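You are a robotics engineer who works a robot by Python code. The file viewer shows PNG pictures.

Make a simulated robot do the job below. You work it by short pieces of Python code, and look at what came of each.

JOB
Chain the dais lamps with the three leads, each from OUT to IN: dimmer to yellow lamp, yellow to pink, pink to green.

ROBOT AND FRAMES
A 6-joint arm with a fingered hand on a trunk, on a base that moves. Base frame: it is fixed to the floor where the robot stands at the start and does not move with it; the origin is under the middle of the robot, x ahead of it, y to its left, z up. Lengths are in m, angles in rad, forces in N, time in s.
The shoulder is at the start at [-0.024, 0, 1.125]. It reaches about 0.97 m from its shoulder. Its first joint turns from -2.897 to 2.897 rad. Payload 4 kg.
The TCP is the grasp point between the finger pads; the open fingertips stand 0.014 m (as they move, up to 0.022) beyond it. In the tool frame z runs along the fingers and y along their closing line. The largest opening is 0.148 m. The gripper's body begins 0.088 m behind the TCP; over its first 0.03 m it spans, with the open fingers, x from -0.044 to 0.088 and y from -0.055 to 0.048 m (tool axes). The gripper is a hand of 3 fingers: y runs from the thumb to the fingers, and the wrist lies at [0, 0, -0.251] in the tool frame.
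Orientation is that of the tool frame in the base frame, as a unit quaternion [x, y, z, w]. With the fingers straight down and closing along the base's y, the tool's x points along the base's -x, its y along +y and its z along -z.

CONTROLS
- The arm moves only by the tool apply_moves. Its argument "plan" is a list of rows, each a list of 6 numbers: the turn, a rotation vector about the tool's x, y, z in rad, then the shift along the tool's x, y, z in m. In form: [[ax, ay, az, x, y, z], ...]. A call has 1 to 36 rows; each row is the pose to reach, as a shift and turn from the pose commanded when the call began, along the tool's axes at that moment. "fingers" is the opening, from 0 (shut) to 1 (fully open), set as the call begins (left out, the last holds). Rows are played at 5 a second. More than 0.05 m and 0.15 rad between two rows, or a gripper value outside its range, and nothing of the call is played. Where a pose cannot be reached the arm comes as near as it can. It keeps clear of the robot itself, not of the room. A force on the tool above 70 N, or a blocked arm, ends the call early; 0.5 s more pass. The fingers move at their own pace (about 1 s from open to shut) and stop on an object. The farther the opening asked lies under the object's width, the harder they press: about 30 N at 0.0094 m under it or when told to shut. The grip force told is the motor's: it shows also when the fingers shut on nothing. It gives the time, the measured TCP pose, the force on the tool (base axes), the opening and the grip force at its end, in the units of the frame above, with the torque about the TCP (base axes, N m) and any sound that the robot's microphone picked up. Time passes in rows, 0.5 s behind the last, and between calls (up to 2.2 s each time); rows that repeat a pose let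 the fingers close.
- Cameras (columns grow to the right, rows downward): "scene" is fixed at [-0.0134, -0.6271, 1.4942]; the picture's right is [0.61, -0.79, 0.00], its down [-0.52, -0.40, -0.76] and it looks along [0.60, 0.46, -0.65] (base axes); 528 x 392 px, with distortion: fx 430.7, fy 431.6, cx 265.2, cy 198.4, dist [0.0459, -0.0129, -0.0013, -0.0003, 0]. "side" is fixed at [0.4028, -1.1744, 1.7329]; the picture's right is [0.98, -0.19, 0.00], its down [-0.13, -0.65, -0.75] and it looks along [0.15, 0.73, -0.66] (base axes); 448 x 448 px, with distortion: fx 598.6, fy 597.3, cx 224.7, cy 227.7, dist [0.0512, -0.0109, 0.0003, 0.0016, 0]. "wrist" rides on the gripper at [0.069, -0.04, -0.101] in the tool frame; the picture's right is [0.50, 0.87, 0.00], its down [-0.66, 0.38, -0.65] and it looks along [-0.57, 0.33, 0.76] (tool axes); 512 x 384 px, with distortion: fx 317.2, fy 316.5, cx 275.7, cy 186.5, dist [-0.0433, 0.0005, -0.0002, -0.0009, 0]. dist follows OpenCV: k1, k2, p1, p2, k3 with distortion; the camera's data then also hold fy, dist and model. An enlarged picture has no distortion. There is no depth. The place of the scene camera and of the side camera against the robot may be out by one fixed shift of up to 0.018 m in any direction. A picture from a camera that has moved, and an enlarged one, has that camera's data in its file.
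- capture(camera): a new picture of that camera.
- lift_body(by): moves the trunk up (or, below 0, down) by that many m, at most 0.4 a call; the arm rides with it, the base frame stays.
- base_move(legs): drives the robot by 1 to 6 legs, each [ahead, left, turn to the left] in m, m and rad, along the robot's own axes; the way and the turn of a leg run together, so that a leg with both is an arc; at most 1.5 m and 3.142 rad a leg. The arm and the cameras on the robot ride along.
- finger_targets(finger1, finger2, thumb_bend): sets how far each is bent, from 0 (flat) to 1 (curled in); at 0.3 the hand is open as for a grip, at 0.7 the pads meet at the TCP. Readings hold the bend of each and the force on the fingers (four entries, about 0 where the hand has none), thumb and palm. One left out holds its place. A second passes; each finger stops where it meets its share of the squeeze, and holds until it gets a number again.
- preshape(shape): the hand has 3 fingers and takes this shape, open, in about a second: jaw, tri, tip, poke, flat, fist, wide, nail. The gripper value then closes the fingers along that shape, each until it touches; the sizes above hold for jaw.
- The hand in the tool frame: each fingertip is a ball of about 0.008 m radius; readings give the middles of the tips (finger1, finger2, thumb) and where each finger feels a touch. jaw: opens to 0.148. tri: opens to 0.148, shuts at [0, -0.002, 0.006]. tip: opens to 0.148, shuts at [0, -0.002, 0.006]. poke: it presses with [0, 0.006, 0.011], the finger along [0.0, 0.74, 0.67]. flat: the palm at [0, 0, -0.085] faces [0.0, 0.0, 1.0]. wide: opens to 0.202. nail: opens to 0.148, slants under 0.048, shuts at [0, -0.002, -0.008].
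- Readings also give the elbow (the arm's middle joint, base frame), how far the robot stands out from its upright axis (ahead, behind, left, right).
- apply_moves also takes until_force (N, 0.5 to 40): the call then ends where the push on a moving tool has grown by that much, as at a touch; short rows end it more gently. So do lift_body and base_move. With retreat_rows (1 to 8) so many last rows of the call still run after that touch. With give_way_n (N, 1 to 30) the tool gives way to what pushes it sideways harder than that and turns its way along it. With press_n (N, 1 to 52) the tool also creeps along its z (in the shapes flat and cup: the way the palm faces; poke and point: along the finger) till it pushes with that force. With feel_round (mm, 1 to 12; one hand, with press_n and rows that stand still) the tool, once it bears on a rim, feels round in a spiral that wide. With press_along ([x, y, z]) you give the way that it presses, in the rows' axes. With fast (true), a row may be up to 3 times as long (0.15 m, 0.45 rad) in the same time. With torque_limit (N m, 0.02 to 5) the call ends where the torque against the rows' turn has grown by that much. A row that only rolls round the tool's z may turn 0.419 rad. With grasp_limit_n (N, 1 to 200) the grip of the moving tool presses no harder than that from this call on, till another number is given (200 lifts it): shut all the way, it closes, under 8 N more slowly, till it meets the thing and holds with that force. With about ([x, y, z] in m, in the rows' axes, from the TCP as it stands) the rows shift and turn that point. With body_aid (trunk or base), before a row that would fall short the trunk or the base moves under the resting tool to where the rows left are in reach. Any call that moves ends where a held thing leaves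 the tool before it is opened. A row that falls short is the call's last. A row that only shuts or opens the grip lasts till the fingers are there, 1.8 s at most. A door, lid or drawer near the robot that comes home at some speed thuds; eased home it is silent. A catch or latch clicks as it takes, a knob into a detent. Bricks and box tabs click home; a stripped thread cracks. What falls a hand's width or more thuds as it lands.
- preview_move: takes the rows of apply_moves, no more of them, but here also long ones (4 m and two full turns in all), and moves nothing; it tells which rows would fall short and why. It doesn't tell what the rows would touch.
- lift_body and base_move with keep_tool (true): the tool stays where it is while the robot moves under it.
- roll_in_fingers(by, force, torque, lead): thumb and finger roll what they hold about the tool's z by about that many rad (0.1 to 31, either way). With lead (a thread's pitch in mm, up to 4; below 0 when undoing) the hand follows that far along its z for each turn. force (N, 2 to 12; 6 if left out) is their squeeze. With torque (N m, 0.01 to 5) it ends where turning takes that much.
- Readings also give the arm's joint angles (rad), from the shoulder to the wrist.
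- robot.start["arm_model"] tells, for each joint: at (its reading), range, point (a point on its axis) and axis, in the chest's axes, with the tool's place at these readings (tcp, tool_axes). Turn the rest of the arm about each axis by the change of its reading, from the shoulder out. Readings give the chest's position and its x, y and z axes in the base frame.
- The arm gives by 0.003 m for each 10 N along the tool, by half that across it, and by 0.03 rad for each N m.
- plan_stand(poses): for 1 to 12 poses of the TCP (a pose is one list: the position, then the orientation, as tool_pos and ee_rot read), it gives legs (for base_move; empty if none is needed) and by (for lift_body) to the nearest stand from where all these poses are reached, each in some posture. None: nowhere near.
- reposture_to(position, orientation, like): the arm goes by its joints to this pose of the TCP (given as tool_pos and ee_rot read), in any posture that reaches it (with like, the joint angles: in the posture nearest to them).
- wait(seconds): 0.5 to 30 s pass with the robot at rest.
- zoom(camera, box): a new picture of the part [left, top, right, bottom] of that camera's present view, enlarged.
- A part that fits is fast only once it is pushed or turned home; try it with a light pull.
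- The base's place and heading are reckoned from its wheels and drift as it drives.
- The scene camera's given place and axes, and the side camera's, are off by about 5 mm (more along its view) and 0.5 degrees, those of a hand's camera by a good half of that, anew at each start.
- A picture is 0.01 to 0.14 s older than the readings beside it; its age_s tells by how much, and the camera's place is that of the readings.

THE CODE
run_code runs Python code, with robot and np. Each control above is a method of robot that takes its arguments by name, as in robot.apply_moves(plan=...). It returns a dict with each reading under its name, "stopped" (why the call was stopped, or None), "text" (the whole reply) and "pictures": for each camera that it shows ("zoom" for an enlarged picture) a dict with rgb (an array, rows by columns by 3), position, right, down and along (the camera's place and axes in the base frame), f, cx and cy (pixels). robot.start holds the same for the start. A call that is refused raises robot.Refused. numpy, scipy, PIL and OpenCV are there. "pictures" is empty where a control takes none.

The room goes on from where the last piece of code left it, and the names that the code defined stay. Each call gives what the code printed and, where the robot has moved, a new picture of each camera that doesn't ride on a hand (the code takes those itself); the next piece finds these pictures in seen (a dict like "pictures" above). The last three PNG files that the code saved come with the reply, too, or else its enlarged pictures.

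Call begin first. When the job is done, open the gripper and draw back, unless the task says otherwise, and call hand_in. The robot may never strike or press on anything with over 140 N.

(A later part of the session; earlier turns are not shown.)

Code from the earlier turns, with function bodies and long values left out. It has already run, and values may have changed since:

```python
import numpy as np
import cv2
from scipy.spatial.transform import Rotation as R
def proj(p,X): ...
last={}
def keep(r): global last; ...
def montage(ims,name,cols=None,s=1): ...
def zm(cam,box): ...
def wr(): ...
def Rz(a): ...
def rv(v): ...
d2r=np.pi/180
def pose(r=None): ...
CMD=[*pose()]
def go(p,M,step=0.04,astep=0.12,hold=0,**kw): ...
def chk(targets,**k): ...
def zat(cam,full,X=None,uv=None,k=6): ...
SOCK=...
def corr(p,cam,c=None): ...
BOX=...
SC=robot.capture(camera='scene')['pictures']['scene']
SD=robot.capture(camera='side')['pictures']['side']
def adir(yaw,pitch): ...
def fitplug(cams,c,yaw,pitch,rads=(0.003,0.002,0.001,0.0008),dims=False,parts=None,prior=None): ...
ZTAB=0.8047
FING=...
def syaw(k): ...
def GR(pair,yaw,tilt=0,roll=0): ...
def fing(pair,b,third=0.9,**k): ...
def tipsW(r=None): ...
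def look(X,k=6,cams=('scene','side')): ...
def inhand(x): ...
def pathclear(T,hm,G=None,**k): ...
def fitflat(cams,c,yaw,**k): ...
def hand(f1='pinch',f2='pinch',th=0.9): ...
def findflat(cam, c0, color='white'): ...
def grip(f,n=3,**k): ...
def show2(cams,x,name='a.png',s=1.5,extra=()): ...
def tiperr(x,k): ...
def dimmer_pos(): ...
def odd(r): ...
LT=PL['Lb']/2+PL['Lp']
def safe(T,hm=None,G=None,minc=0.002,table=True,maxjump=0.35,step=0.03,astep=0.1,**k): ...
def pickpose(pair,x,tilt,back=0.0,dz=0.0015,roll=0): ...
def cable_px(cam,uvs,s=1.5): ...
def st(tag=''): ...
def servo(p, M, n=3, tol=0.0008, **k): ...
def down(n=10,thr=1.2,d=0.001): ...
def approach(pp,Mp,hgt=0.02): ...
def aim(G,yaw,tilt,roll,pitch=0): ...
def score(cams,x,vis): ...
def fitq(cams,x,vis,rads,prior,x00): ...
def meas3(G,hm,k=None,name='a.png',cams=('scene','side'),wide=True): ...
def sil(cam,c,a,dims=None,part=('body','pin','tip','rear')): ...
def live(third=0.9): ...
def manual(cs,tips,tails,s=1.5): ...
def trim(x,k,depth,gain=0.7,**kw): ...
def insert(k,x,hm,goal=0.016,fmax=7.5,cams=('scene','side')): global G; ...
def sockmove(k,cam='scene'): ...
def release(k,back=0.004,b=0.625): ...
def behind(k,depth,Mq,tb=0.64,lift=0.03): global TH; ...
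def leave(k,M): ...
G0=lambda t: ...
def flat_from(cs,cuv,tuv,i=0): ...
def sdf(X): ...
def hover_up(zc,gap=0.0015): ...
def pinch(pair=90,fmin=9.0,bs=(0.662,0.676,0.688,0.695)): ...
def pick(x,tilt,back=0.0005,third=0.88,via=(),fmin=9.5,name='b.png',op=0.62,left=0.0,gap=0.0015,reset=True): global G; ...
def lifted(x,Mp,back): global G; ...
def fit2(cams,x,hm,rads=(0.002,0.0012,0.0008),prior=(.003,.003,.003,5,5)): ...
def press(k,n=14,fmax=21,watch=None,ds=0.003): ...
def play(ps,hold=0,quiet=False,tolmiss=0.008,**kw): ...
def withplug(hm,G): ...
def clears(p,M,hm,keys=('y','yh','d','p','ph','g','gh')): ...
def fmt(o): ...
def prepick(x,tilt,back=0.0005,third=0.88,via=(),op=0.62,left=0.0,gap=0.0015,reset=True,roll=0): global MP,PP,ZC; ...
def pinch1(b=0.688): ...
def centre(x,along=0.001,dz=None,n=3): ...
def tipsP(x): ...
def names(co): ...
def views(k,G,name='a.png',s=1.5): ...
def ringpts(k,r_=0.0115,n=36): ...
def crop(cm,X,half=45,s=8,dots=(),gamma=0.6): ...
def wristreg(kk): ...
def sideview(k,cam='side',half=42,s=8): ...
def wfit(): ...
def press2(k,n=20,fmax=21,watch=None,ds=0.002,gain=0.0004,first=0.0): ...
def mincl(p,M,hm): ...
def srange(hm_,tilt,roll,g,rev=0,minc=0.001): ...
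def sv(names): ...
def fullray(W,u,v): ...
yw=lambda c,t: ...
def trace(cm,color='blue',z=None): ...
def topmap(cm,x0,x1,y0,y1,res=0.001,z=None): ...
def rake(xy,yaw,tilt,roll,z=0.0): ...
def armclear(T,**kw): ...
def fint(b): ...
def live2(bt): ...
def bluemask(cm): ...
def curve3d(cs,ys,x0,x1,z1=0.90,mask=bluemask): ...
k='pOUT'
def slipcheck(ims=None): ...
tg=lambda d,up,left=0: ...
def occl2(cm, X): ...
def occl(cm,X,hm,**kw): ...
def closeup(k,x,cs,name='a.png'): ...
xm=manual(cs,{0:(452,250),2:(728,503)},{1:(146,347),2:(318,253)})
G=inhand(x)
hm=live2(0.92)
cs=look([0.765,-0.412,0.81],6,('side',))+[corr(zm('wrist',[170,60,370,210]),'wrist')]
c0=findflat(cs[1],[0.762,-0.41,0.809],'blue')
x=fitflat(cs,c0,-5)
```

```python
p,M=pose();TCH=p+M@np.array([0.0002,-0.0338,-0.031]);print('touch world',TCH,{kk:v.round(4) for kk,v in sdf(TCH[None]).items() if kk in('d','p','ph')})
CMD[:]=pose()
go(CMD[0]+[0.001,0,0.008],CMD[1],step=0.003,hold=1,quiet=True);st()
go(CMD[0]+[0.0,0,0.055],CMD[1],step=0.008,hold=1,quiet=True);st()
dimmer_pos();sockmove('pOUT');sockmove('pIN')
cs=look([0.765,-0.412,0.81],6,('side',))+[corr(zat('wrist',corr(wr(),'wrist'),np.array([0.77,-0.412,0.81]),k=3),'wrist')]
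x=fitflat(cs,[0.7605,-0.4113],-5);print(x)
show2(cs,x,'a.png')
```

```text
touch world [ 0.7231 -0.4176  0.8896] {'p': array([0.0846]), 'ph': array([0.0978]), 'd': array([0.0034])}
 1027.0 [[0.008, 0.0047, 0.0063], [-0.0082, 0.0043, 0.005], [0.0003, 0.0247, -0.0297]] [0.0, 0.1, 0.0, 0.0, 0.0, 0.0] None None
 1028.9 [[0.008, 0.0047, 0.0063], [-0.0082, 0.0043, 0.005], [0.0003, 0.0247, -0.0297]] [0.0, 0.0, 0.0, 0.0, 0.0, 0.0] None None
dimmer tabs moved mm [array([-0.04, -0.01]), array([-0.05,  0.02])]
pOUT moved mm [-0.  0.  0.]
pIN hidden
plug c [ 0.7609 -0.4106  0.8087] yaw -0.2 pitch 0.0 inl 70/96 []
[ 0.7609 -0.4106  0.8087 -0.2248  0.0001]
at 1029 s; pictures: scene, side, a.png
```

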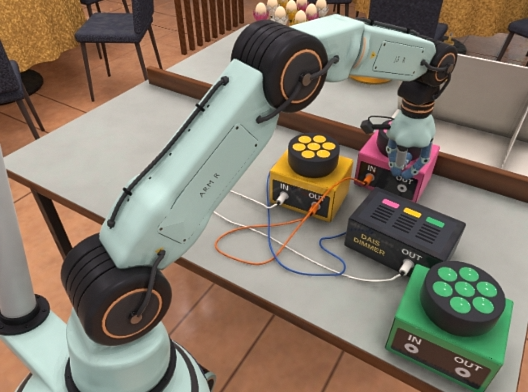

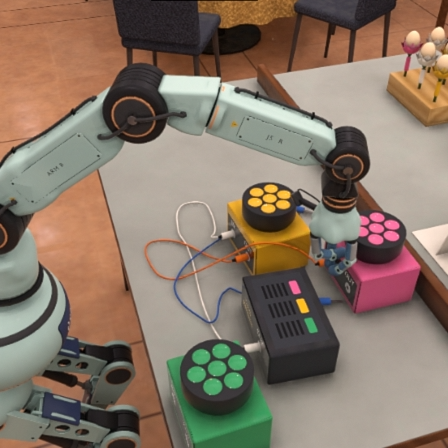

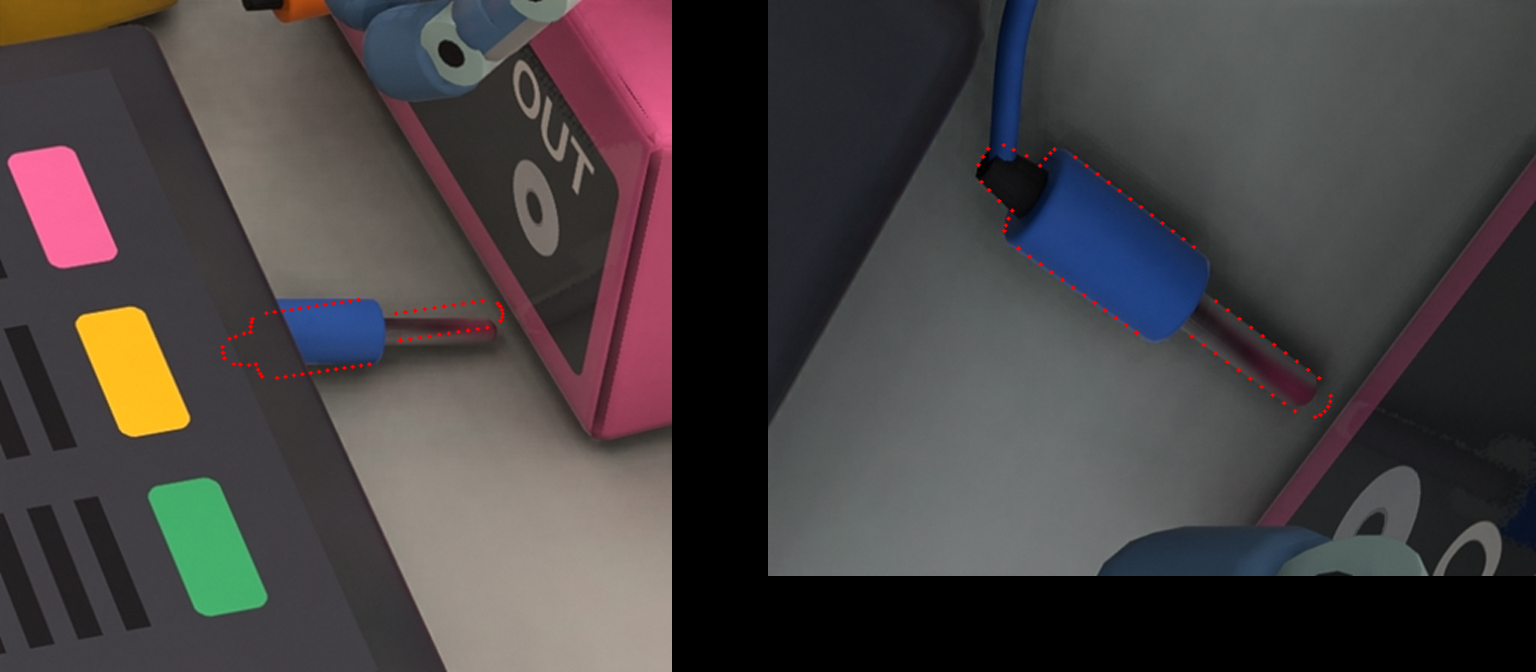

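```python
print(BOX)
xB=fitplug(cs,[0.7609,-0.4106,0.8087],-2,-6,prior=[.01,.01,.002,20,10]);print(xB)
show2(cs,xB,'b.png')
def overlay(cm,hm,s=1.5,names=None,pz=None):
    im=cv2.resize(cm['rgb'],None,fx=s,fy=s,interpolation=cv2.INTER_CUBIC);im=(255*(im/255.)**0.7).astype(np.uint8);p,M=pz or pose()
    for S_,n in zip(*hm):
        if names and n not in names: continue
        X=p+M@S_[:3];u,v=(proj(cm,X)[0]+.5)*s-.5;r_=S_[3]*cm['f']/((X-cm['position'])@cm['along'])*s
        cv2.circle(im,(int(u*16),int(v*16)),int(r_*16),(255,255,0),1,cv2.LINE_AA,4)
    return im
def boxpts(n,dz=0.005):
    b=BOX[n];P_=[]
    for l0,l1 in (((0,-1),(0,1)),((1,-1),(1,1)),((0,-1),(1,-1)),((0,1),(1,1))):
        for t in np.linspace(0,1,40):
            l=np.array(l0)*(1-t)+np.array(l1)*t
            for z in (0,b['H']+dz): P_.append(np.r_[b['f'][:2],ZTAB]+Rz(b['yaw']*d2r)@[l[0]*b['L'],l[1]*b['W']/2,z])
    return np.array(P_)
p,M=pose();c2=look(p+[-0.01,0,0.03],5)
hm=live2(0.935)
ims=[overlay(c,hm,1.5,('thp','thm','thd','f2p','f1p')) for c in c2]
c3=look([0.76,-0.41,0.87],3.5)
for c in c3:
    im=cv2.resize(c['rgb'],None,fx=1.5,fy=1.5,interpolation=cv2.INTER_CUBIC);im=(255*(im/255.)**0.7).astype(np.uint8)
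    for n in 'dp':
        for u,v in (proj(c,boxpts(n))+.5)*1.5-.5: cv2.circle(im,(int(u*16),int(v*16)),20,(0,255,0),-1,cv2.LINE_AA,4)
    u,v=(proj(c,TCH)[0]+.5)*1.5-.5;cv2.circle(im,(int(u*16),int(v*16)),40,(255,0,0),-1,cv2.LINE_AA,4)
    ims.append(im)
montage(ims,'a.png',2)
```

```text
{'y': {'f': array([ 0.6214, -0.246 ,  0.8441]), 'yaw': 11.09, 'L': 0.13, 'W': 0.16, 'H': 0.1, 'head': True}, 'p': {'f': array([ 0.8034, -0.3722,  0.8441]), 'yaw': 6.0, 'L': 0.13, 'W': 0.16, 'H': 0.1, 'head': True}, 'g': {'f': array([ 0.4355, -0.6402,  0.8441]), 'yaw': 8.1, 'L': 0.13, 'W': 0.16, 'H': 0.1, 'head': True}, 'd': {'f': array([ 0.5968, -0.4816,  0.8441]), 'yaw': 1.73, 'L': 0.13, 'W': 0.2, 'H': 0.08, 'head': False}}
plug c [ 0.7604 -0.4101  0.8107] yaw -2.7 pitch -9.2 inl 101/112 []
[ 0.7604 -0.4101  0.8107 -2.6551 -9.19  ]
at 1029 s; pictures: b.png, a.png
```

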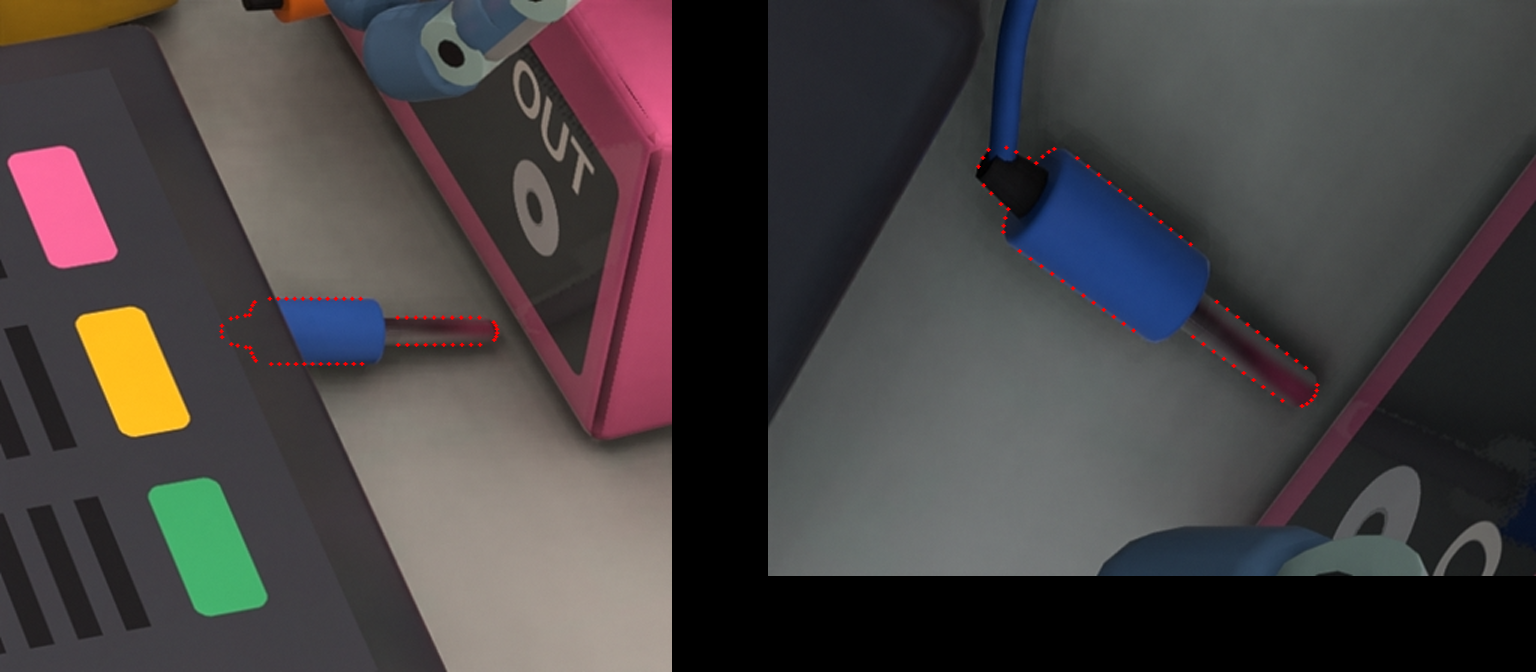

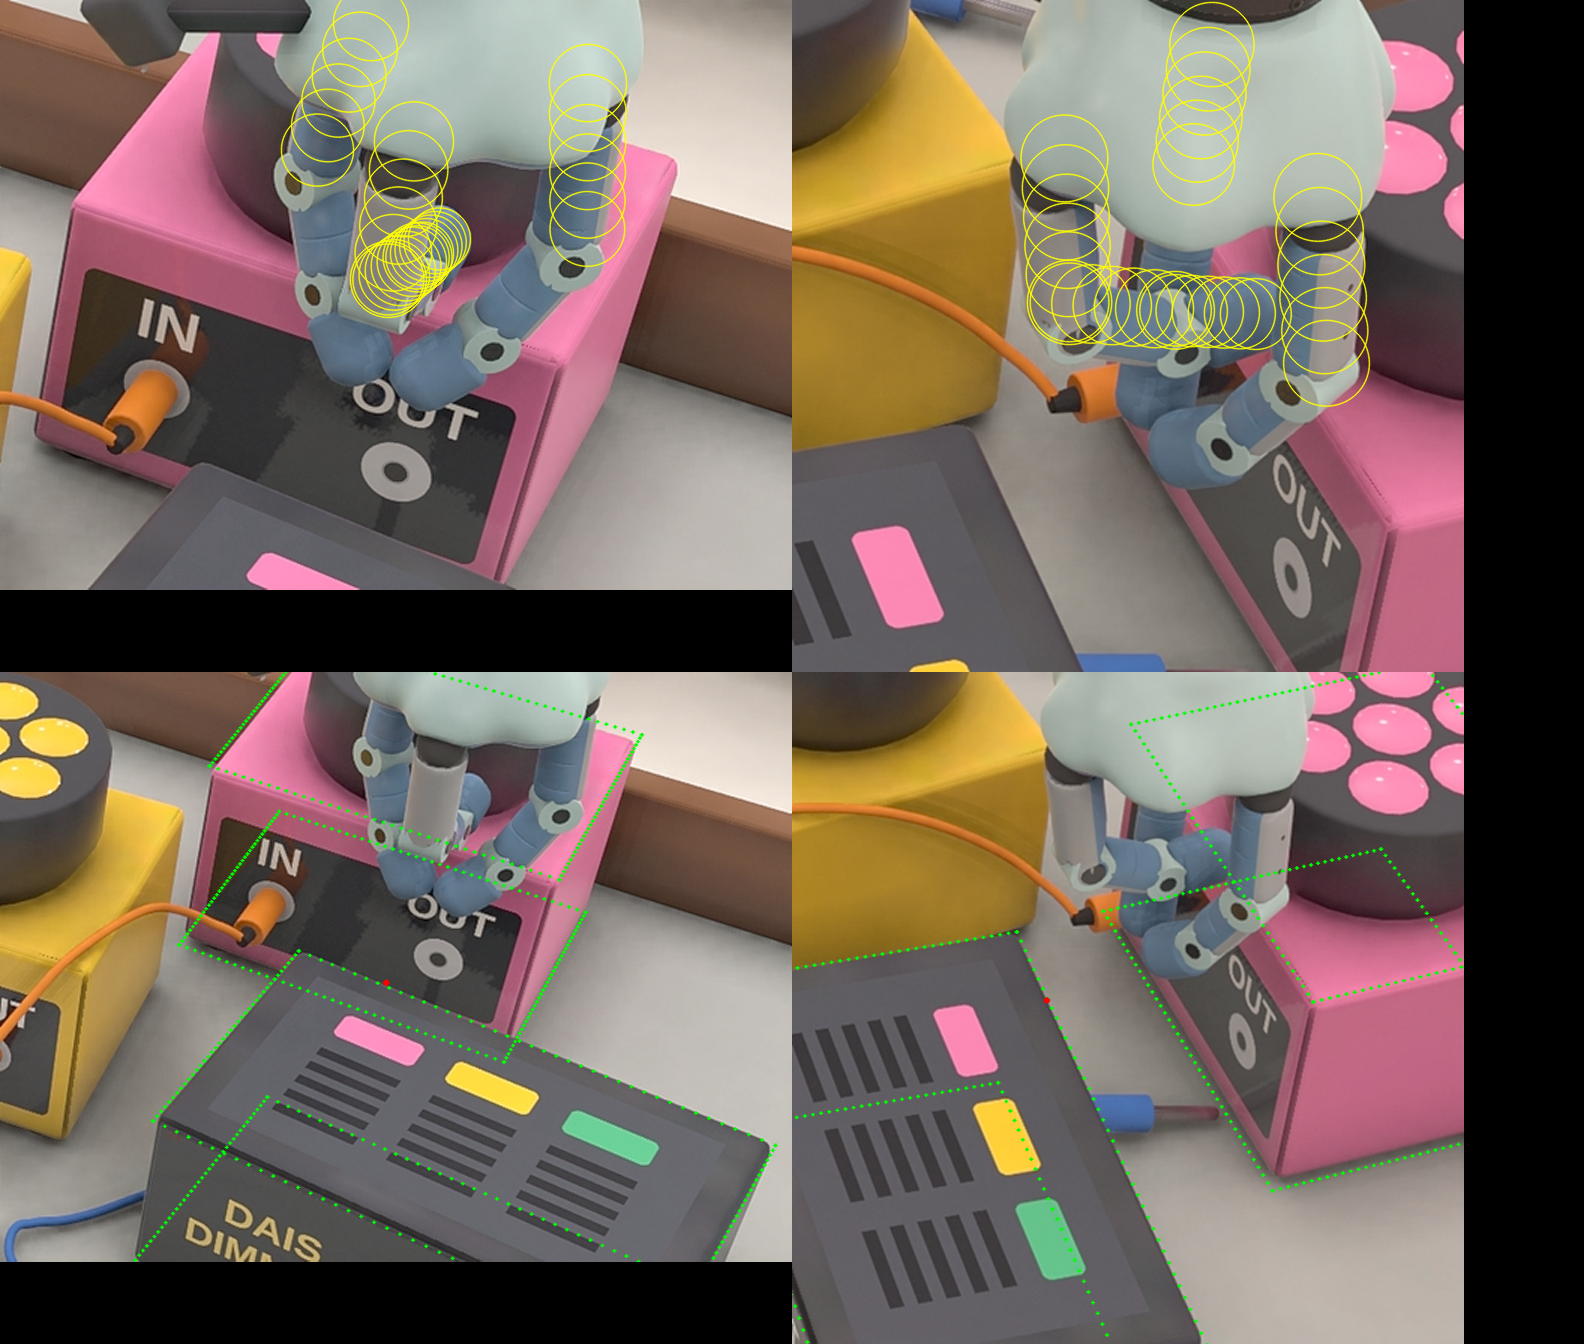

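```python
def fj(b):
    # finger joints (r,z) for a bend value
    ks=[(0.62,'open'),(0.667,'pinch'),(0.70,'shut'),(0.8,0.8),(0.9,0.9),(1.0,1.0)]
    bs=[a for a,_ in ks];J=np.array([FING[n] for _,n in ks],float)
    return [tuple(np.interp(b,bs,J[:,i,j]) for j in range(2)) for i in range(4)]
def hand3(b12,bt,rk=0.0125):
    FING['t1']=fj(b12);FING['t2']=fj(bt);S_,nm=hand('t1','t1','t2');S_=list(S_);nm=list(nm)
    for n,az,kk in(('f1',30,'t1'),('f2',150,'t1'),('th',-90,'t2')):
        r_,z=FING[kk][1];S_.append([r_*np.cos(az*d2r),r_*np.sin(az*d2r),z+0.003,rk]);nm.append(n+'k')
    return np.array(S_),nm
hm3=hand3(0.667,0.935)
print('at touch',fmt(clears(np.array([0.7565,-0.4152,0.8583]),R.from_quat([0.673,0.74,-0.01,0.004]).as_matrix(),hm3)))
G0=np.array([0,0.003,0.0095])
def inspose(depth,phi,tau=0,roll=0,g=None,dyaw=0):
    M=GR(90,syaw(k)+dyaw,phi+tau,roll);c=SOCK[k]+adir(syaw(k),0)*depth-LT*adir(syaw(k),phi);return c-M@(G0 if g is None else g),M
for tau in (0,3):
  for roll in (0,-6):
    print('tau',tau,'roll',roll)
    for d,ph in ((-0.003,-10),(-0.002,-6),(0.002,-4),(0.005,-2),(0.008,0),(0.012,0),(0.014,0)):
        print('  ',d,ph,fmt(clears(*inspose(d,ph,tau,roll),hm3)))
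print('pick in place')
for bt in (1.0,0.95):
  for al in (0.002,0.005,0.008):
    best=(-9,)
    for tl in range(-12,3):
        for yw_ in (-3,0,3):
            M=GR(90,yw_,tl,0);c=xB[:3]+adir(*xB[3:5])*al;c[2]=ZTAB+0.0095;p=c-M@np.array([0,0.006,0.007])
            o=clears(p,M,hand3(0.64,bt));m=min(v[0] for v in o.values())
            if m>best[0]: best=(m,tl,yw_,fmt(o))
    print(bt,al,best)
```

```text
at touch p:f1k 14.3 ph:palm 13.7 d:thk 3.7
tau 0 roll 0
   -0.003 -10 p:f1k 4.3 ph:palm -2.4 d:thk 15.0
   -0.002 -6 p:f1k 7.3 ph:palm 3.6 d:thk 9.3
   0.002 -4 p:f1k 5.2 ph:palm 3.4 d:thk 8.4
   0.005 -2 p:f1k 4.1 ph:palm 4.1 d:thk 7.2
   0.008 0 p:f1k 3.0 ph:palm 4.7 d:thk 6.4
   0.012 0 p:f1k -1.0 ph:palm 1.1 d:thk 9.8
   0.014 0 p:f1k -3.0 ph:palm -0.7 d:thk 11.6
tau 0 roll -6
   -0.003 -10 p:f1k 4.3 ph:palm 1.7 d:thk 15.0
   -0.002 -6 p:f1k 7.3 ph:palm 7.7 d:thk 9.2
   0.002 -4 p:f1k 5.2 ph:palm 7.6 d:thk 8.4
   0.005 -2 p:f1k 4.1 ph:palm 8.3 d:thk 7.3
   0.008 0 p:f1k 3.0 ph:palm 9.1 d:thk 6.6
   0.012 0 p:f1k -1.0 ph:palm 5.5 d:thk 10.0
   0.014 0 p:f1k -3.0 ph:palm 3.7 d:thk 11.8
tau 3 roll 0
   -0.003 -10 p:f1k 7.0 ph:palm 2.5 d:thk 12.5
   -0.002 -6 p:f1k 10.0 ph:palm 8.6 d:thk 6.6
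   0.002 -4 p:f1k 8.0 ph:palm 8.4 d:thk 5.4
   0.005 -2 p:f1k 6.9 ph:palm 9.2 d:thk 4.1
   0.008 0 p:f1k 5.8 ph:palm 9.9 d:thk 3.2
   0.012 0 p:f1k 1.8 ph:palm 6.3 d:thk 6.6
   0.014 0 p:f1k -0.2 ph:palm 4.4 d:thk 8.4
tau 3 roll -6
   -0.003 -10 p:f1k 7.0 ph:palm 6.6 d:thk 12.4
   -0.002 -6 p:f1k 10.0 ph:palm 12.8 d:thk 6.5
   0.002 -4 p:f1k 8.0 ph:palm 12.7 d:thk 5.5
   0.005 -2 p:f1k 6.9 ph:palm 13.6 d:thk 4.2
   0.008 0 p:f1k 5.8 ph:f1k 14.0 d:thk 3.4
   0.012 0 p:f1k 1.8 ph:f1k 10.0 d:thk 6.8
   0.014 0 p:f1k -0.2 ph:f1k 8.0 d:thk 8.6
pick in place
1.0 0.002 (np.float64(-2.9), -4, -3, 'y:cam 17.0 p:palm -2.5 ph:palm 4.7 d:thp -2.9')
1.0 0.005 (np.float64(-2.5), -3, -3, 'y:cam 16.8 p:palm -2.5 ph:palm 4.2 d:thp -1.3')
1.0 0.008 (np.float64(-1.1), -1, -3, 'y:cam 15.7 p:palm -1.1 ph:palm 5.8 d:thp -0.9')
0.95 0.002 (np.float64(-4.0), -5, -3, 'y:cam 17.8 p:palm -4.0 ph:palm 2.6 d:thk -4.0')
0.95 0.005 (np.float64(-2.9), -3, -3, 'y:cam 16.8 p:palm -2.5 ph:palm 4.2 d:thk -2.9')
0.95 0.008 (np.float64(-2.2), -1, -3, 'y:cam 15.7 p:palm -1.1 ph:palm 5.8 d:thp -2.2')
at 1029 s; pictures: none, as the robot has not moved
```

```python
BOX['d']['H']=0.0833;BOX['d']['L']=0.1295
def hand3(b12,bt,rk=0.0125):
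    FING['t1']=fj(b12);FING['t2']=fj(bt);S_,nm=hand('t1','t1','t2');S_=list(S_);nm=list(nm)
    for n,az,kk in(('f1',30,'t1'),('f2',150,'t1'),('th',-90,'t2')):
        r_,z=FING[kk][1];S_.append([r_*np.cos(az*d2r),r_*np.sin(az*d2r),z+0.003,rk]);nm.append(n+'k')
    return np.array(S_),nm
print('at touch',fmt(clears(np.array([0.7565,-0.4152,0.8583]),R.from_quat([0.673,0.74,-0.01,0.004]).as_matrix(),hand3(0.667,0.935))))
def mc(p,M,hm):
    o=clears(p,M,hm);return min([v[0] for v in o.values()]+[20]),o
FL=Rz(np.pi)
print('reversed pick in place')
for bt in (1.0,0.935,0.9):
  hh=hand3(0.645,bt)
  for al in (-0.005,-0.002,0.001,0.004):
    best=(-9,)
    for tl in range(-6,10):
        for yw_ in (-3,0,3,6):
            M=GR(90,yw_,tl,0)@FL;c=xB[:3]+adir(*xB[3:5])*al;c[2]=ZTAB+0.0095;p=c-M@np.array([0,0.006,0.007])
            m,o=mc(p,M,hh)
            if m>best[0]: best=(m,tl,yw_,fmt(o))
    print(bt,al,best)
print('insertion, constant orientation')
for name,F_,sg in (('std',np.eye(3),1),('rev',FL,-1)):
  for bt in (1.0,0.935):
    hh=hand3(0.667,bt);res=[]
    for back in (-0.004,0,0.004,0.008):
        best=(-99,)
        for tl in range(-10,16,2):
            for rl in range(-24,25,6):
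                M=GR(90,6,tl,rl)@F_;g=np.array([0,0.0035,0.0085]);ms=[]
                for d in (-0.001,0.012):
                    c=SOCK[k]+adir(6,0)*(d-LT-back);ms.append(mc(c-M@g,M,hh))
                m=min(a[0] for a in ms)
                if m>best[0]: best=(m,tl,rl,fmt(ms[0][1]),'|',fmt(ms[1][1]))
        print(name,bt,back,best)
print(robot.start['arm_model'][-1] if isinstance(robot.start['arm_model'],list) else robot.start['arm_model'])
```

```text
at touch p:f1k 14.3 ph:palm 13.7 d:thk 0.7
reversed pick in place
1.0 -0.005 (np.float64(-0.7), 0, 6, 'p:palm 0.6 ph:palm 8.3 d:thd -0.7')
1.0 -0.002 (np.float64(0.8), 1, 0, 'p:palm 0.8 ph:palm 7.9 d:f1k 0.8')
1.0 0.001 (np.float64(2.0), 4, 3, 'p:thp 2.7 ph:palm 10.2 d:thd 2.0')
1.0 0.004 (np.float64(3.1), 6, 3, 'p:thp 3.1 ph:palm 11.0 d:thd 3.4')
0.935 -0.005 (np.float64(0.6), 0, 3, 'p:palm 0.6 ph:palm 8.5 d:f1k 1.0')
0.935 -0.002 (np.float64(1.8), 2, 3, 'p:thp 1.8 ph:palm 9.3 d:f1k 2.2')
0.935 0.001 (np.float64(2.5), 5, 3, 'p:thk 3.3 ph:palm 11.9 d:f1k 2.5')
0.935 0.004 (np.float64(2.9), 8, 3, 'p:thk 3.2 ph:palm 14.6 d:f1k 2.9')
0.9 -0.005 (np.float64(0.6), 0, 3, 'p:palm 0.6 ph:palm 8.5 d:f1k 1.0')
0.9 -0.002 (np.float64(1.4), 2, 3, 'p:thp 1.4 ph:palm 9.3 d:f1k 2.2')
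0.9 0.001 (np.float64(1.8), 5, 3, 'p:thk 1.8 ph:palm 11.9 d:f1k 2.5')
0.9 0.004 (np.float64(1.7), 9, 3, 'p:thk 2.6 ph:palm 16.4 d:f2p 1.7')
insertion, constant orientation
std 1.0 -0.004 (np.float64(-3.0), 6, -24, 'p:thd 11.6 d:thk -3.0', '|', 'p:thd -1.4 ph:f1k 12.9 d:thk 10.0')
std 1.0 0 (np.float64(-2.5), 0, -24, 'p:thd 10.5 d:thk -1.2', '|', 'p:thd -2.5 ph:f1k 11.2 d:thk 11.6')
std 1.0 0.004 (np.float64(-1.3), -2, -6, 'p:thd 12.9 ph:palm 18.0 d:thk -1.3', '|', 'p:thd -0.1 ph:palm 6.1 d:thk 9.7')
std 1.0 0.008 (np.float64(-0.1), -6, -6, 'p:thd 13.7 ph:palm 14.9 d:thk -0.1', '|', 'p:thd 0.7 ph:palm 3.0 d:thk 10.2')
std 0.935 -0.004 (np.float64(-2.2), 2, -24, 'p:f1k 10.5 d:thk -2.2', '|', 'p:f1k -2.2 ph:f1k 9.2 d:thk 10.7')
std 0.935 0 (np.float64(-2.2), -2, -24, 'p:f1k 10.7 d:thk -2.1', '|', 'p:f1k -2.2 ph:f1k 9.4 d:thk 10.6')
std 0.935 0.004 (np.float64(-1.8), -4, -6, 'p:f1k 12.9 ph:palm 14.6 d:thk -1.8', '|', 'p:f1k -0.1 ph:palm 2.7 d:thk 8.8')
std 0.935 0.008 (np.float64(-0.4), -8, -6, 'p:f1k 13.4 ph:palm 11.4 d:thk -0.4', '|', 'p:f1k 0.4 ph:palm -0.2 d:thk 9.5')
rev 1.0 -0.004 (np.float64(-1.6), 14, -24, 'p:thk 13.0 d:thd -1.6', '|', 'p:thk 0.0 d:thd 11.4')
rev 1.0 0 (np.float64(-2.0), 8, -24, 'p:thk 11.0 d:thd -1.1', '|', 'p:thk -2.0 d:thd 11.9')
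rev 1.0 0.004 (np.float64(-1.9), 4, -24, 'p:thk 11.1 d:thd -1.9', '|', 'p:thk -1.9 d:thd 11.1')
rev 1.0 0.008 (np.float64(-2.6), 0, -24, 'p:thp 10.6 d:thd -2.6', '|', 'p:thk -1.6 d:thd 10.4')
rev 0.935 -0.004 (np.float64(-2.9), 14, -24, 'p:thk 10.1 d:f1p 1.5', '|', 'p:thk -2.9 d:f2k 13.2')
rev 0.935 0 (np.float64(-0.9), 14, 24, 'p:thk 14.1 d:thd -0.9', '|', 'p:thk 1.1 ph:thk 11.2 d:f2k 8.3')
rev 0.935 0.004 (np.float64(-0.9), 8, -24, 'p:thk 12.1 d:f1k -0.9', '|', 'p:thk -0.9 d:f1k 12.1')
rev 0.935 0.008 (np.float64(-1.3), 4, -24, 'p:thk 12.2 d:f1k -1.3', '|', 'p:thk -0.8 d:f1k 11.6')
{'at': [0.69063, -0.09599, 0.0, 2.04553, 0.09529, 1.09101, -2.30122], 'range': [[-2.86234, 2.86234], [-1.46608, 2.05949], [0.0, 0.0], [0.03491, 2.56563], [-2.86234, 2.86234], [-2.00713, 2.00713], [-3.00197, 3.00197]], 'point': [[0.03, 0.0, -0.1675], [0.03, 0.0, 0.0], [0.0217, 0.0069, 0.1118], [0.0315, -0.0012, 0.3763], [0.1216, -0.0757, 0.3707], [0.2899, -0.2148, 0.2838], [0.2992, -0.2148, 0.2144]], 'axis': [[0.0, 0.0, -1.0], [0.637, 0.7709, 0.0], [0.0, 0.0, 0.0], [0.637, 0.7709, 0.0], [0.7162, -0.5919, -0.3698], [0.6612, 0.745, 0.0884], [0.1326, -0.0001, -0.9912]], 'slides': [False, False, False, False, False, False, False], 'tcp': [0.3231, -0.2148, 0.0354], 'tool_axes': [[-0.9912, -0.0001, -0.1326], [-0.0001, 1.0, -0.0001], [0.1326, -0.0001, -0.9912]]}
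at 1029 s; pictures: none, as the robot has not moved
```

```python
gR=np.array([0,0.0035,0.0085])
def revpose(depth,phi,tau,roll,back=0.0):
    a=adir(syaw(k),phi);M=Rz(syaw(k)*d2r)@rv([0,-phi*d2r,0])@rv([-roll*d2r,0,0])@rv([0,-tau*d2r,0])@np.array([[0,1,0],[1,0,0],[0,0,-1.]])@FL
    c=SOCK[k]+adir(syaw(k),0)*depth-(LT+back)*a;return c-M@gR,M
hh=hand3(0.667,0.935)
for tau,back in ((14,-0.001),(12,0.001),(11,0.002)):
  for roll in (0,12,20,28):
    s=''
    for d in (-0.004,-0.001,0.002,0.005,0.008,0.011,0.013):
        for ph in range(0,-20,-1):
            o=clears(*revpose(d,ph,tau,roll,back),hh)
            if o.get('d',(20,))[0]>=3: break
        s+=' | %d: %d %s p%.1f h%.0f'%(d*1000,ph,o.get('d',(0,''))[1],o.get('p',(20,))[0],o.get('ph',(20,))[0])
    print(tau,back,roll,s)
for roll in (0,12,24):
    p,M=revpose(-0.001,-5,13,roll)
    for c in (corr(SC,'scene'),corr(SD,'side')):
        pass
CMD[:]=pose()
Mr=GR(90,3,5,0)@FL
up=np.array([0.755,-0.43,0.99])
for sg in (1,-1):
    T=[(up,CMD[1])]+[(up,Rz(sg*a*d2r)@CMD[1]) for a in (60,120)]+[(up,Mr),(np.array([0.762,-0.41,0.817]),Mr)]
    print(sg,chk(T),pathclear(T[:-1],hh))
```

```text
14 -0.001 0  | -4: -10 f2k p5.6 h16 | -1: -8 f2k p4.7 h17 | 2: -7 f2k p2.8 h16 | 5: -5 f2k p1.9 h16 | 8: -3 f2k p1.0 h17 | 11: 0 f2k p1.1 h19 | 13: 0 f2k p-0.9 h17
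14 -0.001 12  | -4: -14 f2k p1.6 h3 | -1: -12 f2k p0.7 h4 | 2: -9 f2k p0.9 h7 | 5: -6 f2k p1.0 h10 | 8: -2 f2k p2.1 h14 | 11: 0 f2k p1.1 h14 | 13: 0 f2k p-0.9 h12
14 -0.001 20  | -4: -15 f2k p1.1 h-0 | -1: -11 f2k p2.2 h5 | 2: -7 f2k p3.2 h9 | 5: -2 f2k p5.1 h16 | 8: 0 f2k p4.1 h15 | 11: 0 f2k p1.1 h12 | 13: 0 f2k p-0.9 h10
14 -0.001 28  | -4: -12 f2m p4.8 h8 | -1: -6 thd p7.6 h16 | 2: -1 thd p9.2 h19 | 5: 0 f2k p7.1 h17 | 8: 0 f2k p4.1 h14 | 11: 0 f2k p1.1 h11 | 13: 0 f2k p-0.9 h9
12 0.001 0  | -4: -9 thd p6.7 h16 | -1: -8 f2k p4.8 h15 | 2: -6 f2k p3.9 h16 | 5: -5 f2k p1.9 h15 | 8: -3 f2k p1.0 h16 | 11: 0 f2k p1.0 h18 | 13: 0 f2k p-1.0 h16
12 0.001 12  | -4: -13 f2k p2.8 h3 | -1: -12 f2k p0.8 h2 | 2: -9 f2k p0.9 h5 | 5: -6 f2k p1.0 h8 | 8: -2 f2k p2.1 h12 | 11: 0 f2k p1.0 h13 | 13: 0 f2k p-1.0 h11
12 0.001 20  | -4: -14 f2k p2.2 h0 | -1: -11 f2k p2.3 h3 | 2: -6 f2k p4.3 h9 | 5: -1 f2k p6.1 h16 | 8: 0 f2k p4.0 h15 | 11: 0 f2k p1.0 h12 | 13: 0 f2k p-1.0 h10
12 0.001 28  | -4: -12 f2m p4.9 h6 | -1: -7 thd p6.7 h12 | 2: -2 thd p8.2 h18 | 5: 0 thd p7.0 h17 | 8: 0 f2k p4.0 h14 | 11: 0 f2k p1.0 h11 | 13: 0 f2k p-1.0 h9
11 0.002 0  | -4: -10 thd p5.7 h13 | -1: -8 f2k p4.8 h14 | 2: -6 f2k p3.9 h15 | 5: -5 f2k p2.0 h14 | 8: -3 f2k p1.0 h15 | 11: 0 f2k p1.0 h17 | 13: 0 f2k p-1.0 h15
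11 0.002 12  | -4: -13 f2k p2.8 h2 | -1: -11 f2k p1.9 h3 | 2: -9 f2k p1.0 h4 | 5: -6 f2k p1.1 h7 | 8: -2 f2k p2.1 h11 | 11: 0 f2k p1.0 h12 | 13: 0 f2k p-1.0 h10
11 0.002 20  | -4: -14 f2k p2.3 h-1 | -1: -10 f2k p3.3 h4 | 2: -6 f2k p4.3 h8 | 5: -1 f2k p6.1 h15 | 8: 0 f2k p4.0 h14 | 11: 0 f2k p1.0 h11 | 13: 0 f2k p-1.0 h9
11 0.002 28  | -4: -13 f2m p4.1 h3 | -1: -8 thd p5.8 h9 | 2: -3 thd p7.4 h15 | 5: 0 thd p7.0 h17 | 8: 0 f2k p4.0 h14 | 11: 0 f2k p1.0 h11 | 13: 0 f2k p-1.0 h10
chk err 0.1113 jump 0.12 min|j6| 0.71 [ 0.15  0.59  0.    1.5  -0.27  0.71 -3.  ]
path clearance (np.float64(0.0232), 'f1k', 'ph', array([ 0.758, -0.418,  0.925]))
1 (np.float64(0.11134980297266082), np.float64(0.11808570377892003)) 0.0232
chk err 0.0000 jump 0.12 min|j6| 0.89 [0.28 0.66 0.   1.33 0.1  0.89 2.76]
path clearance (np.float64(0.0232), 'f1k', 'ph', array([ 0.758, -0.418,  0.925]))
-1 (np.float64(2.961339174367882e-08), np.float64(0.11647550144981866)) 0.0232
at 1029 s; pictures: none, as the robot has not moved
```

```python
T=[(up,CMD[1])]+[(up,Rz(-a*d2r)@CMD[1]) for a in (60,120)]+[(up,GR(90,1,5,0)@FL)]
r=safe(T,hh,step=0.02,astep=0.13,quiet=True)
grip(0.23);fing(90,0.635,0.935);keep(robot.wait(seconds=1));st();CMD[:]=pose()
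print(last['joint angles'])
ho=hand3(0.635,0.935)
for al in (-0.001,0.001):
  for yw_ in (-2,0,2,4):
    for tl in (3,4,5,6):
        M=GR(90,yw_,tl,0)@FL;c=xB[:3]+adir(*xB[3:5])*al;c[2]=ZTAB+0.0092;p=c-M@np.array([0,0.0045,0.007])
        print(al,yw_,tl,fmt(clears(p,M,ho)))
```

```text
chk err 0.0000 jump 0.13 min|j6| 1.27 [0.33 0.49 0.   1.12 0.1  1.27 2.78]
path clearance (np.float64(0.0232), 'f1k', 'ph', array([ 0.758, -0.418,  0.925]))
 1039.4 [[0.0184, 0.0113, 0.0063], [-0.0188, 0.0098, 0.0058], [-0.0001, 0.0232, -0.0301]] [0.0, 0.1, 0.0, 0.0, 0.1, 0.1] None None
[0.332, 0.501, 0.0, 1.101, 0.093, 1.285, 2.779]
-0.001 -2 3 p:palm 4.1 ph:palm 11.7 d:f1k -3.5
-0.001 -2 4 p:palm 5.8 ph:palm 13.4 d:f1k -4.4
-0.001 -2 5 p:thk 7.0 ph:palm 15.2 d:f1k -5.2
-0.001 -2 6 p:thk 7.9 ph:palm 17.0 d:f1k -6.1
-0.001 0 3 p:thp 4.1 ph:palm 11.8 d:f1k -2.0
-0.001 0 4 p:thp 5.7 ph:palm 13.5 d:f1k -2.9
-0.001 0 5 p:thk 6.9 ph:palm 15.2 d:f1k -3.8
-0.001 0 6 p:thk 7.8 ph:palm 17.0 d:f1k -4.6
-0.001 2 3 p:thp 4.0 ph:palm 11.6 d:f1k -0.5
-0.001 2 4 p:thp 5.6 ph:palm 13.4 d:f1k -1.4
-0.001 2 5 p:thk 6.8 ph:palm 15.1 d:f1k -2.2
-0.001 2 6 p:thk 7.7 ph:palm 16.9 d:f1k -3.1
-0.001 4 3 p:thp 3.9 ph:palm 11.5 d:f1k 1.0
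-0.001 4 4 p:thp 5.5 ph:palm 13.3 d:f1k 0.2
-0.001 4 5 p:thk 6.8 ph:palm 15.1 d:f1k -0.7
-0.001 4 6 p:thk 7.7 ph:palm 16.8 d:f1k -1.6
0.001 -2 3 p:thp 2.2 ph:palm 9.8 d:f1k -1.5
0.001 -2 4 p:thp 3.9 ph:palm 11.6 d:f1k -2.4
0.001 -2 5 p:thk 5.1 ph:palm 13.3 d:f1k -3.3
0.001 -2 6 p:thk 6.0 ph:palm 15.1 d:f1k -4.1
0.001 0 3 p:thp 2.1 ph:palm 10.1 d:f1k -0.0
0.001 0 4 p:thp 3.7 ph:palm 11.8 d:f1k -0.9
0.001 0 5 p:thk 4.9 ph:palm 13.5 d:f1k -1.8
0.001 0 6 p:thk 5.9 ph:palm 15.2 d:f1k -2.7
0.001 2 3 p:thp 2.0 ph:palm 9.9 d:f1k 1.5
0.001 2 4 p:thp 3.6 ph:palm 11.6 d:f1k 0.6
0.001 2 5 p:thk 4.9 ph:palm 13.4 d:f1k -0.3
0.001 2 6 p:thk 5.8 ph:palm 15.1 d:f1k -1.1
0.001 4 3 p:thp 1.9 ph:palm 9.7 d:f2k 2.6
0.001 4 4 p:thp 3.6 ph:palm 11.5 d:f2k 1.9
0.001 4 5 p:thk 4.8 ph:palm 13.3 d:f2k 1.2
0.001 4 6 p:thk 5.7 ph:palm 15.1 d:f1k 0.4
at 1039 s; pictures: scene, side
```

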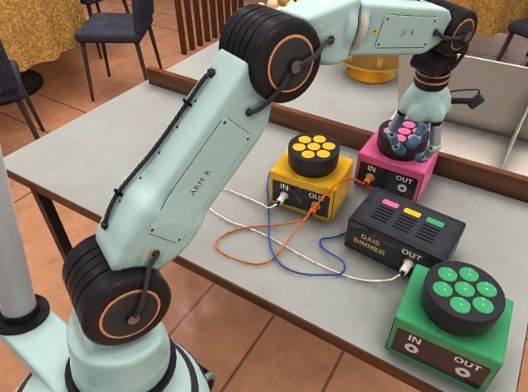

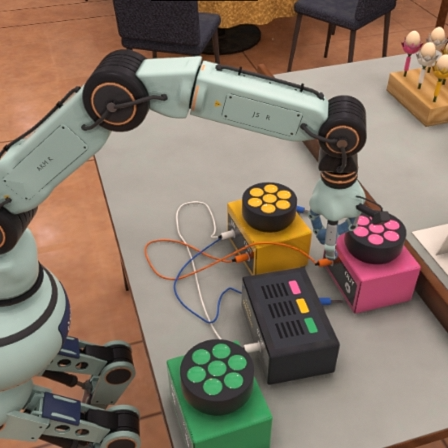

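```python
fing(90,0.638,0.96);keep(robot.wait(seconds=0.5));st()
ho=hand3(0.638,0.96)
MP=GR(90,2,4.5,0)@FL;c=xB[:3]+adir(*xB[3:5])*0.0005;c[2]=ZTAB+0.0092;PP=c-MP@np.array([0,0.0075,0.006]);print(PP,fmt(clears(PP,MP,ho)))
def desc(p,M,z0,z1,dz=0.008):
    for z in np.arange(z0,z1-1e-6,-dz):
        t=p+[0,0,z];off=CMD[0]-pose()[0];off[2]=0
        r=go(t+np.clip(off,-0.002,0.002),M,step=0.004,hold=2,quiet=True)
        print(round(z,3),'err',((pose()[0]-t)*1000).round(1),'ang',np.degrees(R.from_matrix(pose()[1]@M.T).as_rotvec()).round(1),r['finger forces'],r.get('touch'),r['mean force'])
        if r['stopped'] or max(r['finger forces'])>0.5 or np.linalg.norm(np.array(r['mean force'])-F0)>1.5: return False
    return True
r=safe([(PP+[-0.004,0,0.15],MP),(PP+[-0.002,0,0.065],MP)],ho,step=0.012,hold=3,quiet=True);F0=np.array(last['mean force']);print(F0)
ok=desc(PP,MP,0.056,0.016)
W=corr(wr(),'wrist');cs=look([0.775,-0.412,0.83],5)+[corr(zat('wrist',W,xB[:3]+[0.01,0,0],k=3),'wrist'),W]
show2(cs,xB,'a.png',extra=[SOCK[k]])
```

```text
1040.8 [[0.0184, 0.0113, 0.0063], [-0.0188, 0.0098, 0.0058], [0.0001, 0.0258, -0.0311]] [0.0, 0.1, 0.0, 0.0, 0.0, 0.0] None None
[ 0.7679 -0.4099  0.817 ] p:thp 2.1 ph:palm 10.1 d:f1k 2.9
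chk err 0.0000 jump 0.03 min|j6| 1.04 [0.28 0.59 0.   1.25 0.09 1.04 2.79]
path clearance (np.float64(0.0143), 'f2m', 'd', array([ 0.766, -0.41 ,  0.882]))
[ 0.29  0.13 -0.17]
0.056 err [-1.4 -1.2  1.6] ang [ 0.  -0.3  0. ] [0.0, 0.0, 0.1, 0.0, 0.1, 0.1] None [-0.46, 0.28, -0.32]
0.048 err [ 0.8 -0.7  1.3] ang [ 0.  -0.3  0. ] [0.0, 0.0, 0.1, 0.1, 0.0, 0.1] None [-0.21, -0.2, -0.4]
0.04 err [0.3 0.4 0.4] ang [ 0.  -0.3  0. ] [0.1, 0.0, 0.0, 0.0, 0.0, 0.0] None [-0.21, -0.22, -0.42]
0.032 err [ 0.4 -1.3 -0.1] ang [ 0.  -0.3  0. ] [0.0, 0.1, 0.0, 0.0, 0.0, 0.1] None [-0.25, -0.01, 0.32]
0.024 err [-1.   1.5  1.4] ang [ 0.  -0.3  0. ] [0.0, 0.1, 0.1, 0.0, 0.0, 0.1] None [0.41, -0.09, 0.29]
0.016 err [ 0.7 -0.5  1. ] ang [ 0.  -0.3  0. ] [0.0, 0.0, 0.1, 0.1, 0.0, 0.1] None [-0.24, -0.09, -0.18]
at 1051 s; pictures: scene, side, a.png
```

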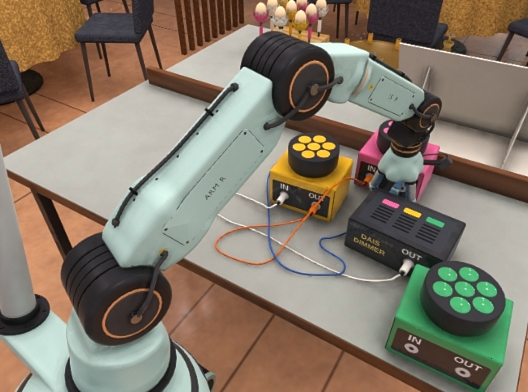

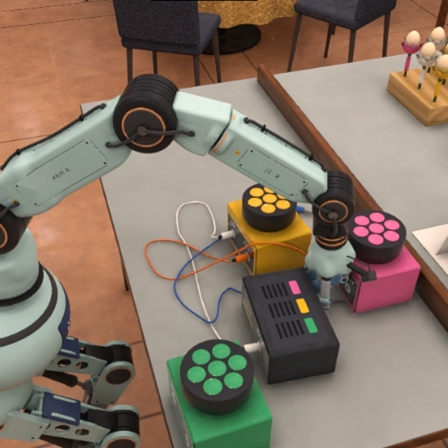

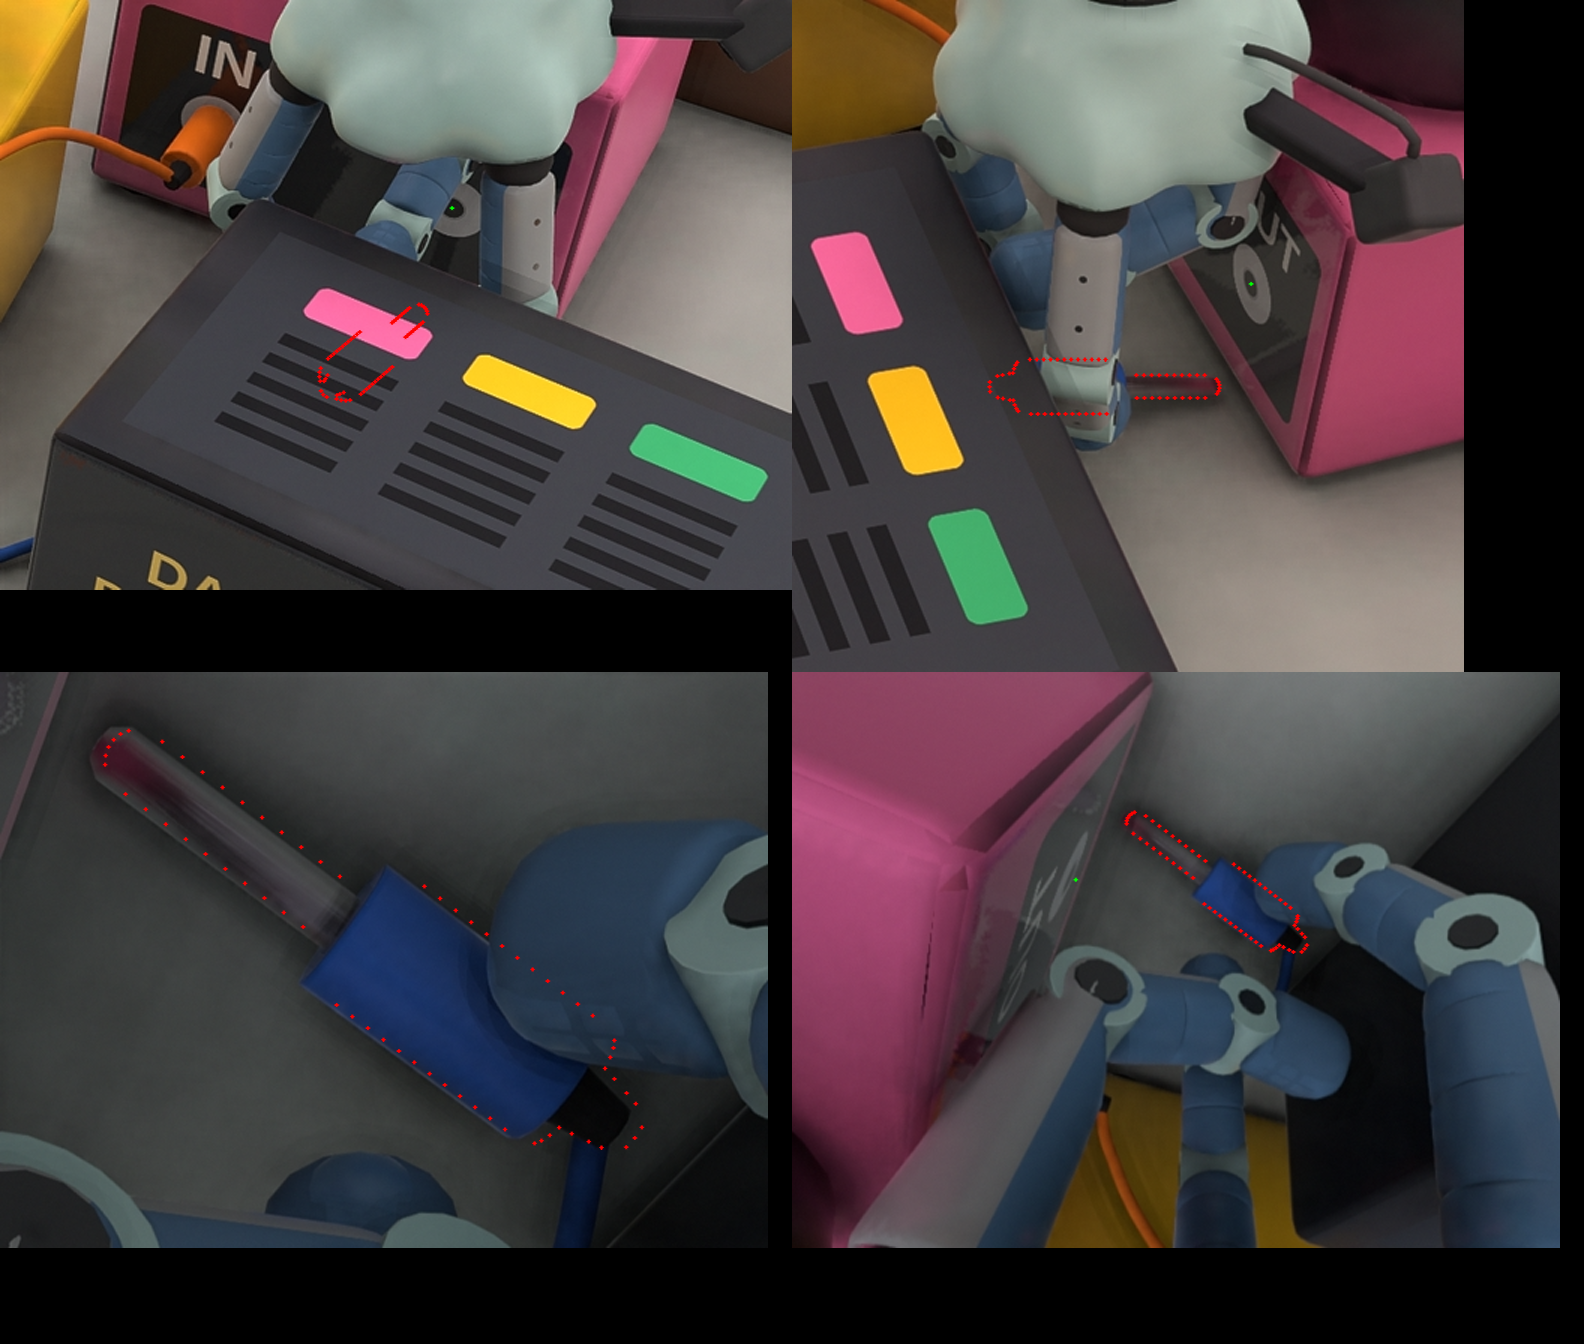

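```python
def desc(p,M,z0,z1,dz=0.008):
    for z in np.arange(z0,z1-1e-6,-dz):
        t=p+[0,0,z]
        r=go(t,M,step=0.003,hold=2,quiet=True)
        print(round(z,3),'err',((pose()[0]-t)*1000).round(1),r['finger forces'],r.get('touch'),r['mean force'])
        if r['stopped'] or max(r['finger forces'])>0.5 or np.linalg.norm(np.array(r['mean force'])-F0)>1.5: return False
    return True
ok=desc(PP,MP,0.012,0.004,0.004)
if ok:
    down(n=8,thr=0.9);ZC=tipsW()[:2,2].min();print('ZC',ZC-ZTAB)
    hover_up(ZC,0.0012)
st();tipsP(xB);print((pose()[0]-PP)*1000)
W=corr(wr(),'wrist');cs=look([0.775,-0.412,0.83],5,('side',))+[corr(zat('wrist',W,xB[:3]+[0.01,0,0],k=2.5),'wrist')]
show2(cs,xB,'a.png',extra=[SOCK[k]])
```

```text
0.012 err [ 0.4 -0.1  0.1] [0.1, 0.0, 0.0, 0.0, 0.3, 0.0] None [0.06, 0.24, 0.03]
0.008 err [-0.2  0.5  0.4] [0.0, 0.0, 0.0, 0.0, 1.1, 0.1] [None, None, [-0.001, -0.0454, -0.0737]] [-1.12, 0.1, 0.05]
 1052.9 [[0.0184, 0.0113, 0.0063], [-0.0188, 0.0098, 0.0058], [-0.0005, 0.0243, -0.0344]] [0.0, 0.0, 0.0, 0.0, 1.1, 0.1] [None, None, [-0.001, -0.0454, -0.0737]] None
tips in plug frame [[ -3.1 -18.2   7. ]
 [ -4.7  19.    7.3]]
[-0.1788  0.4647  8.4301]
at 1053 s; pictures: scene, side, a.png
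```

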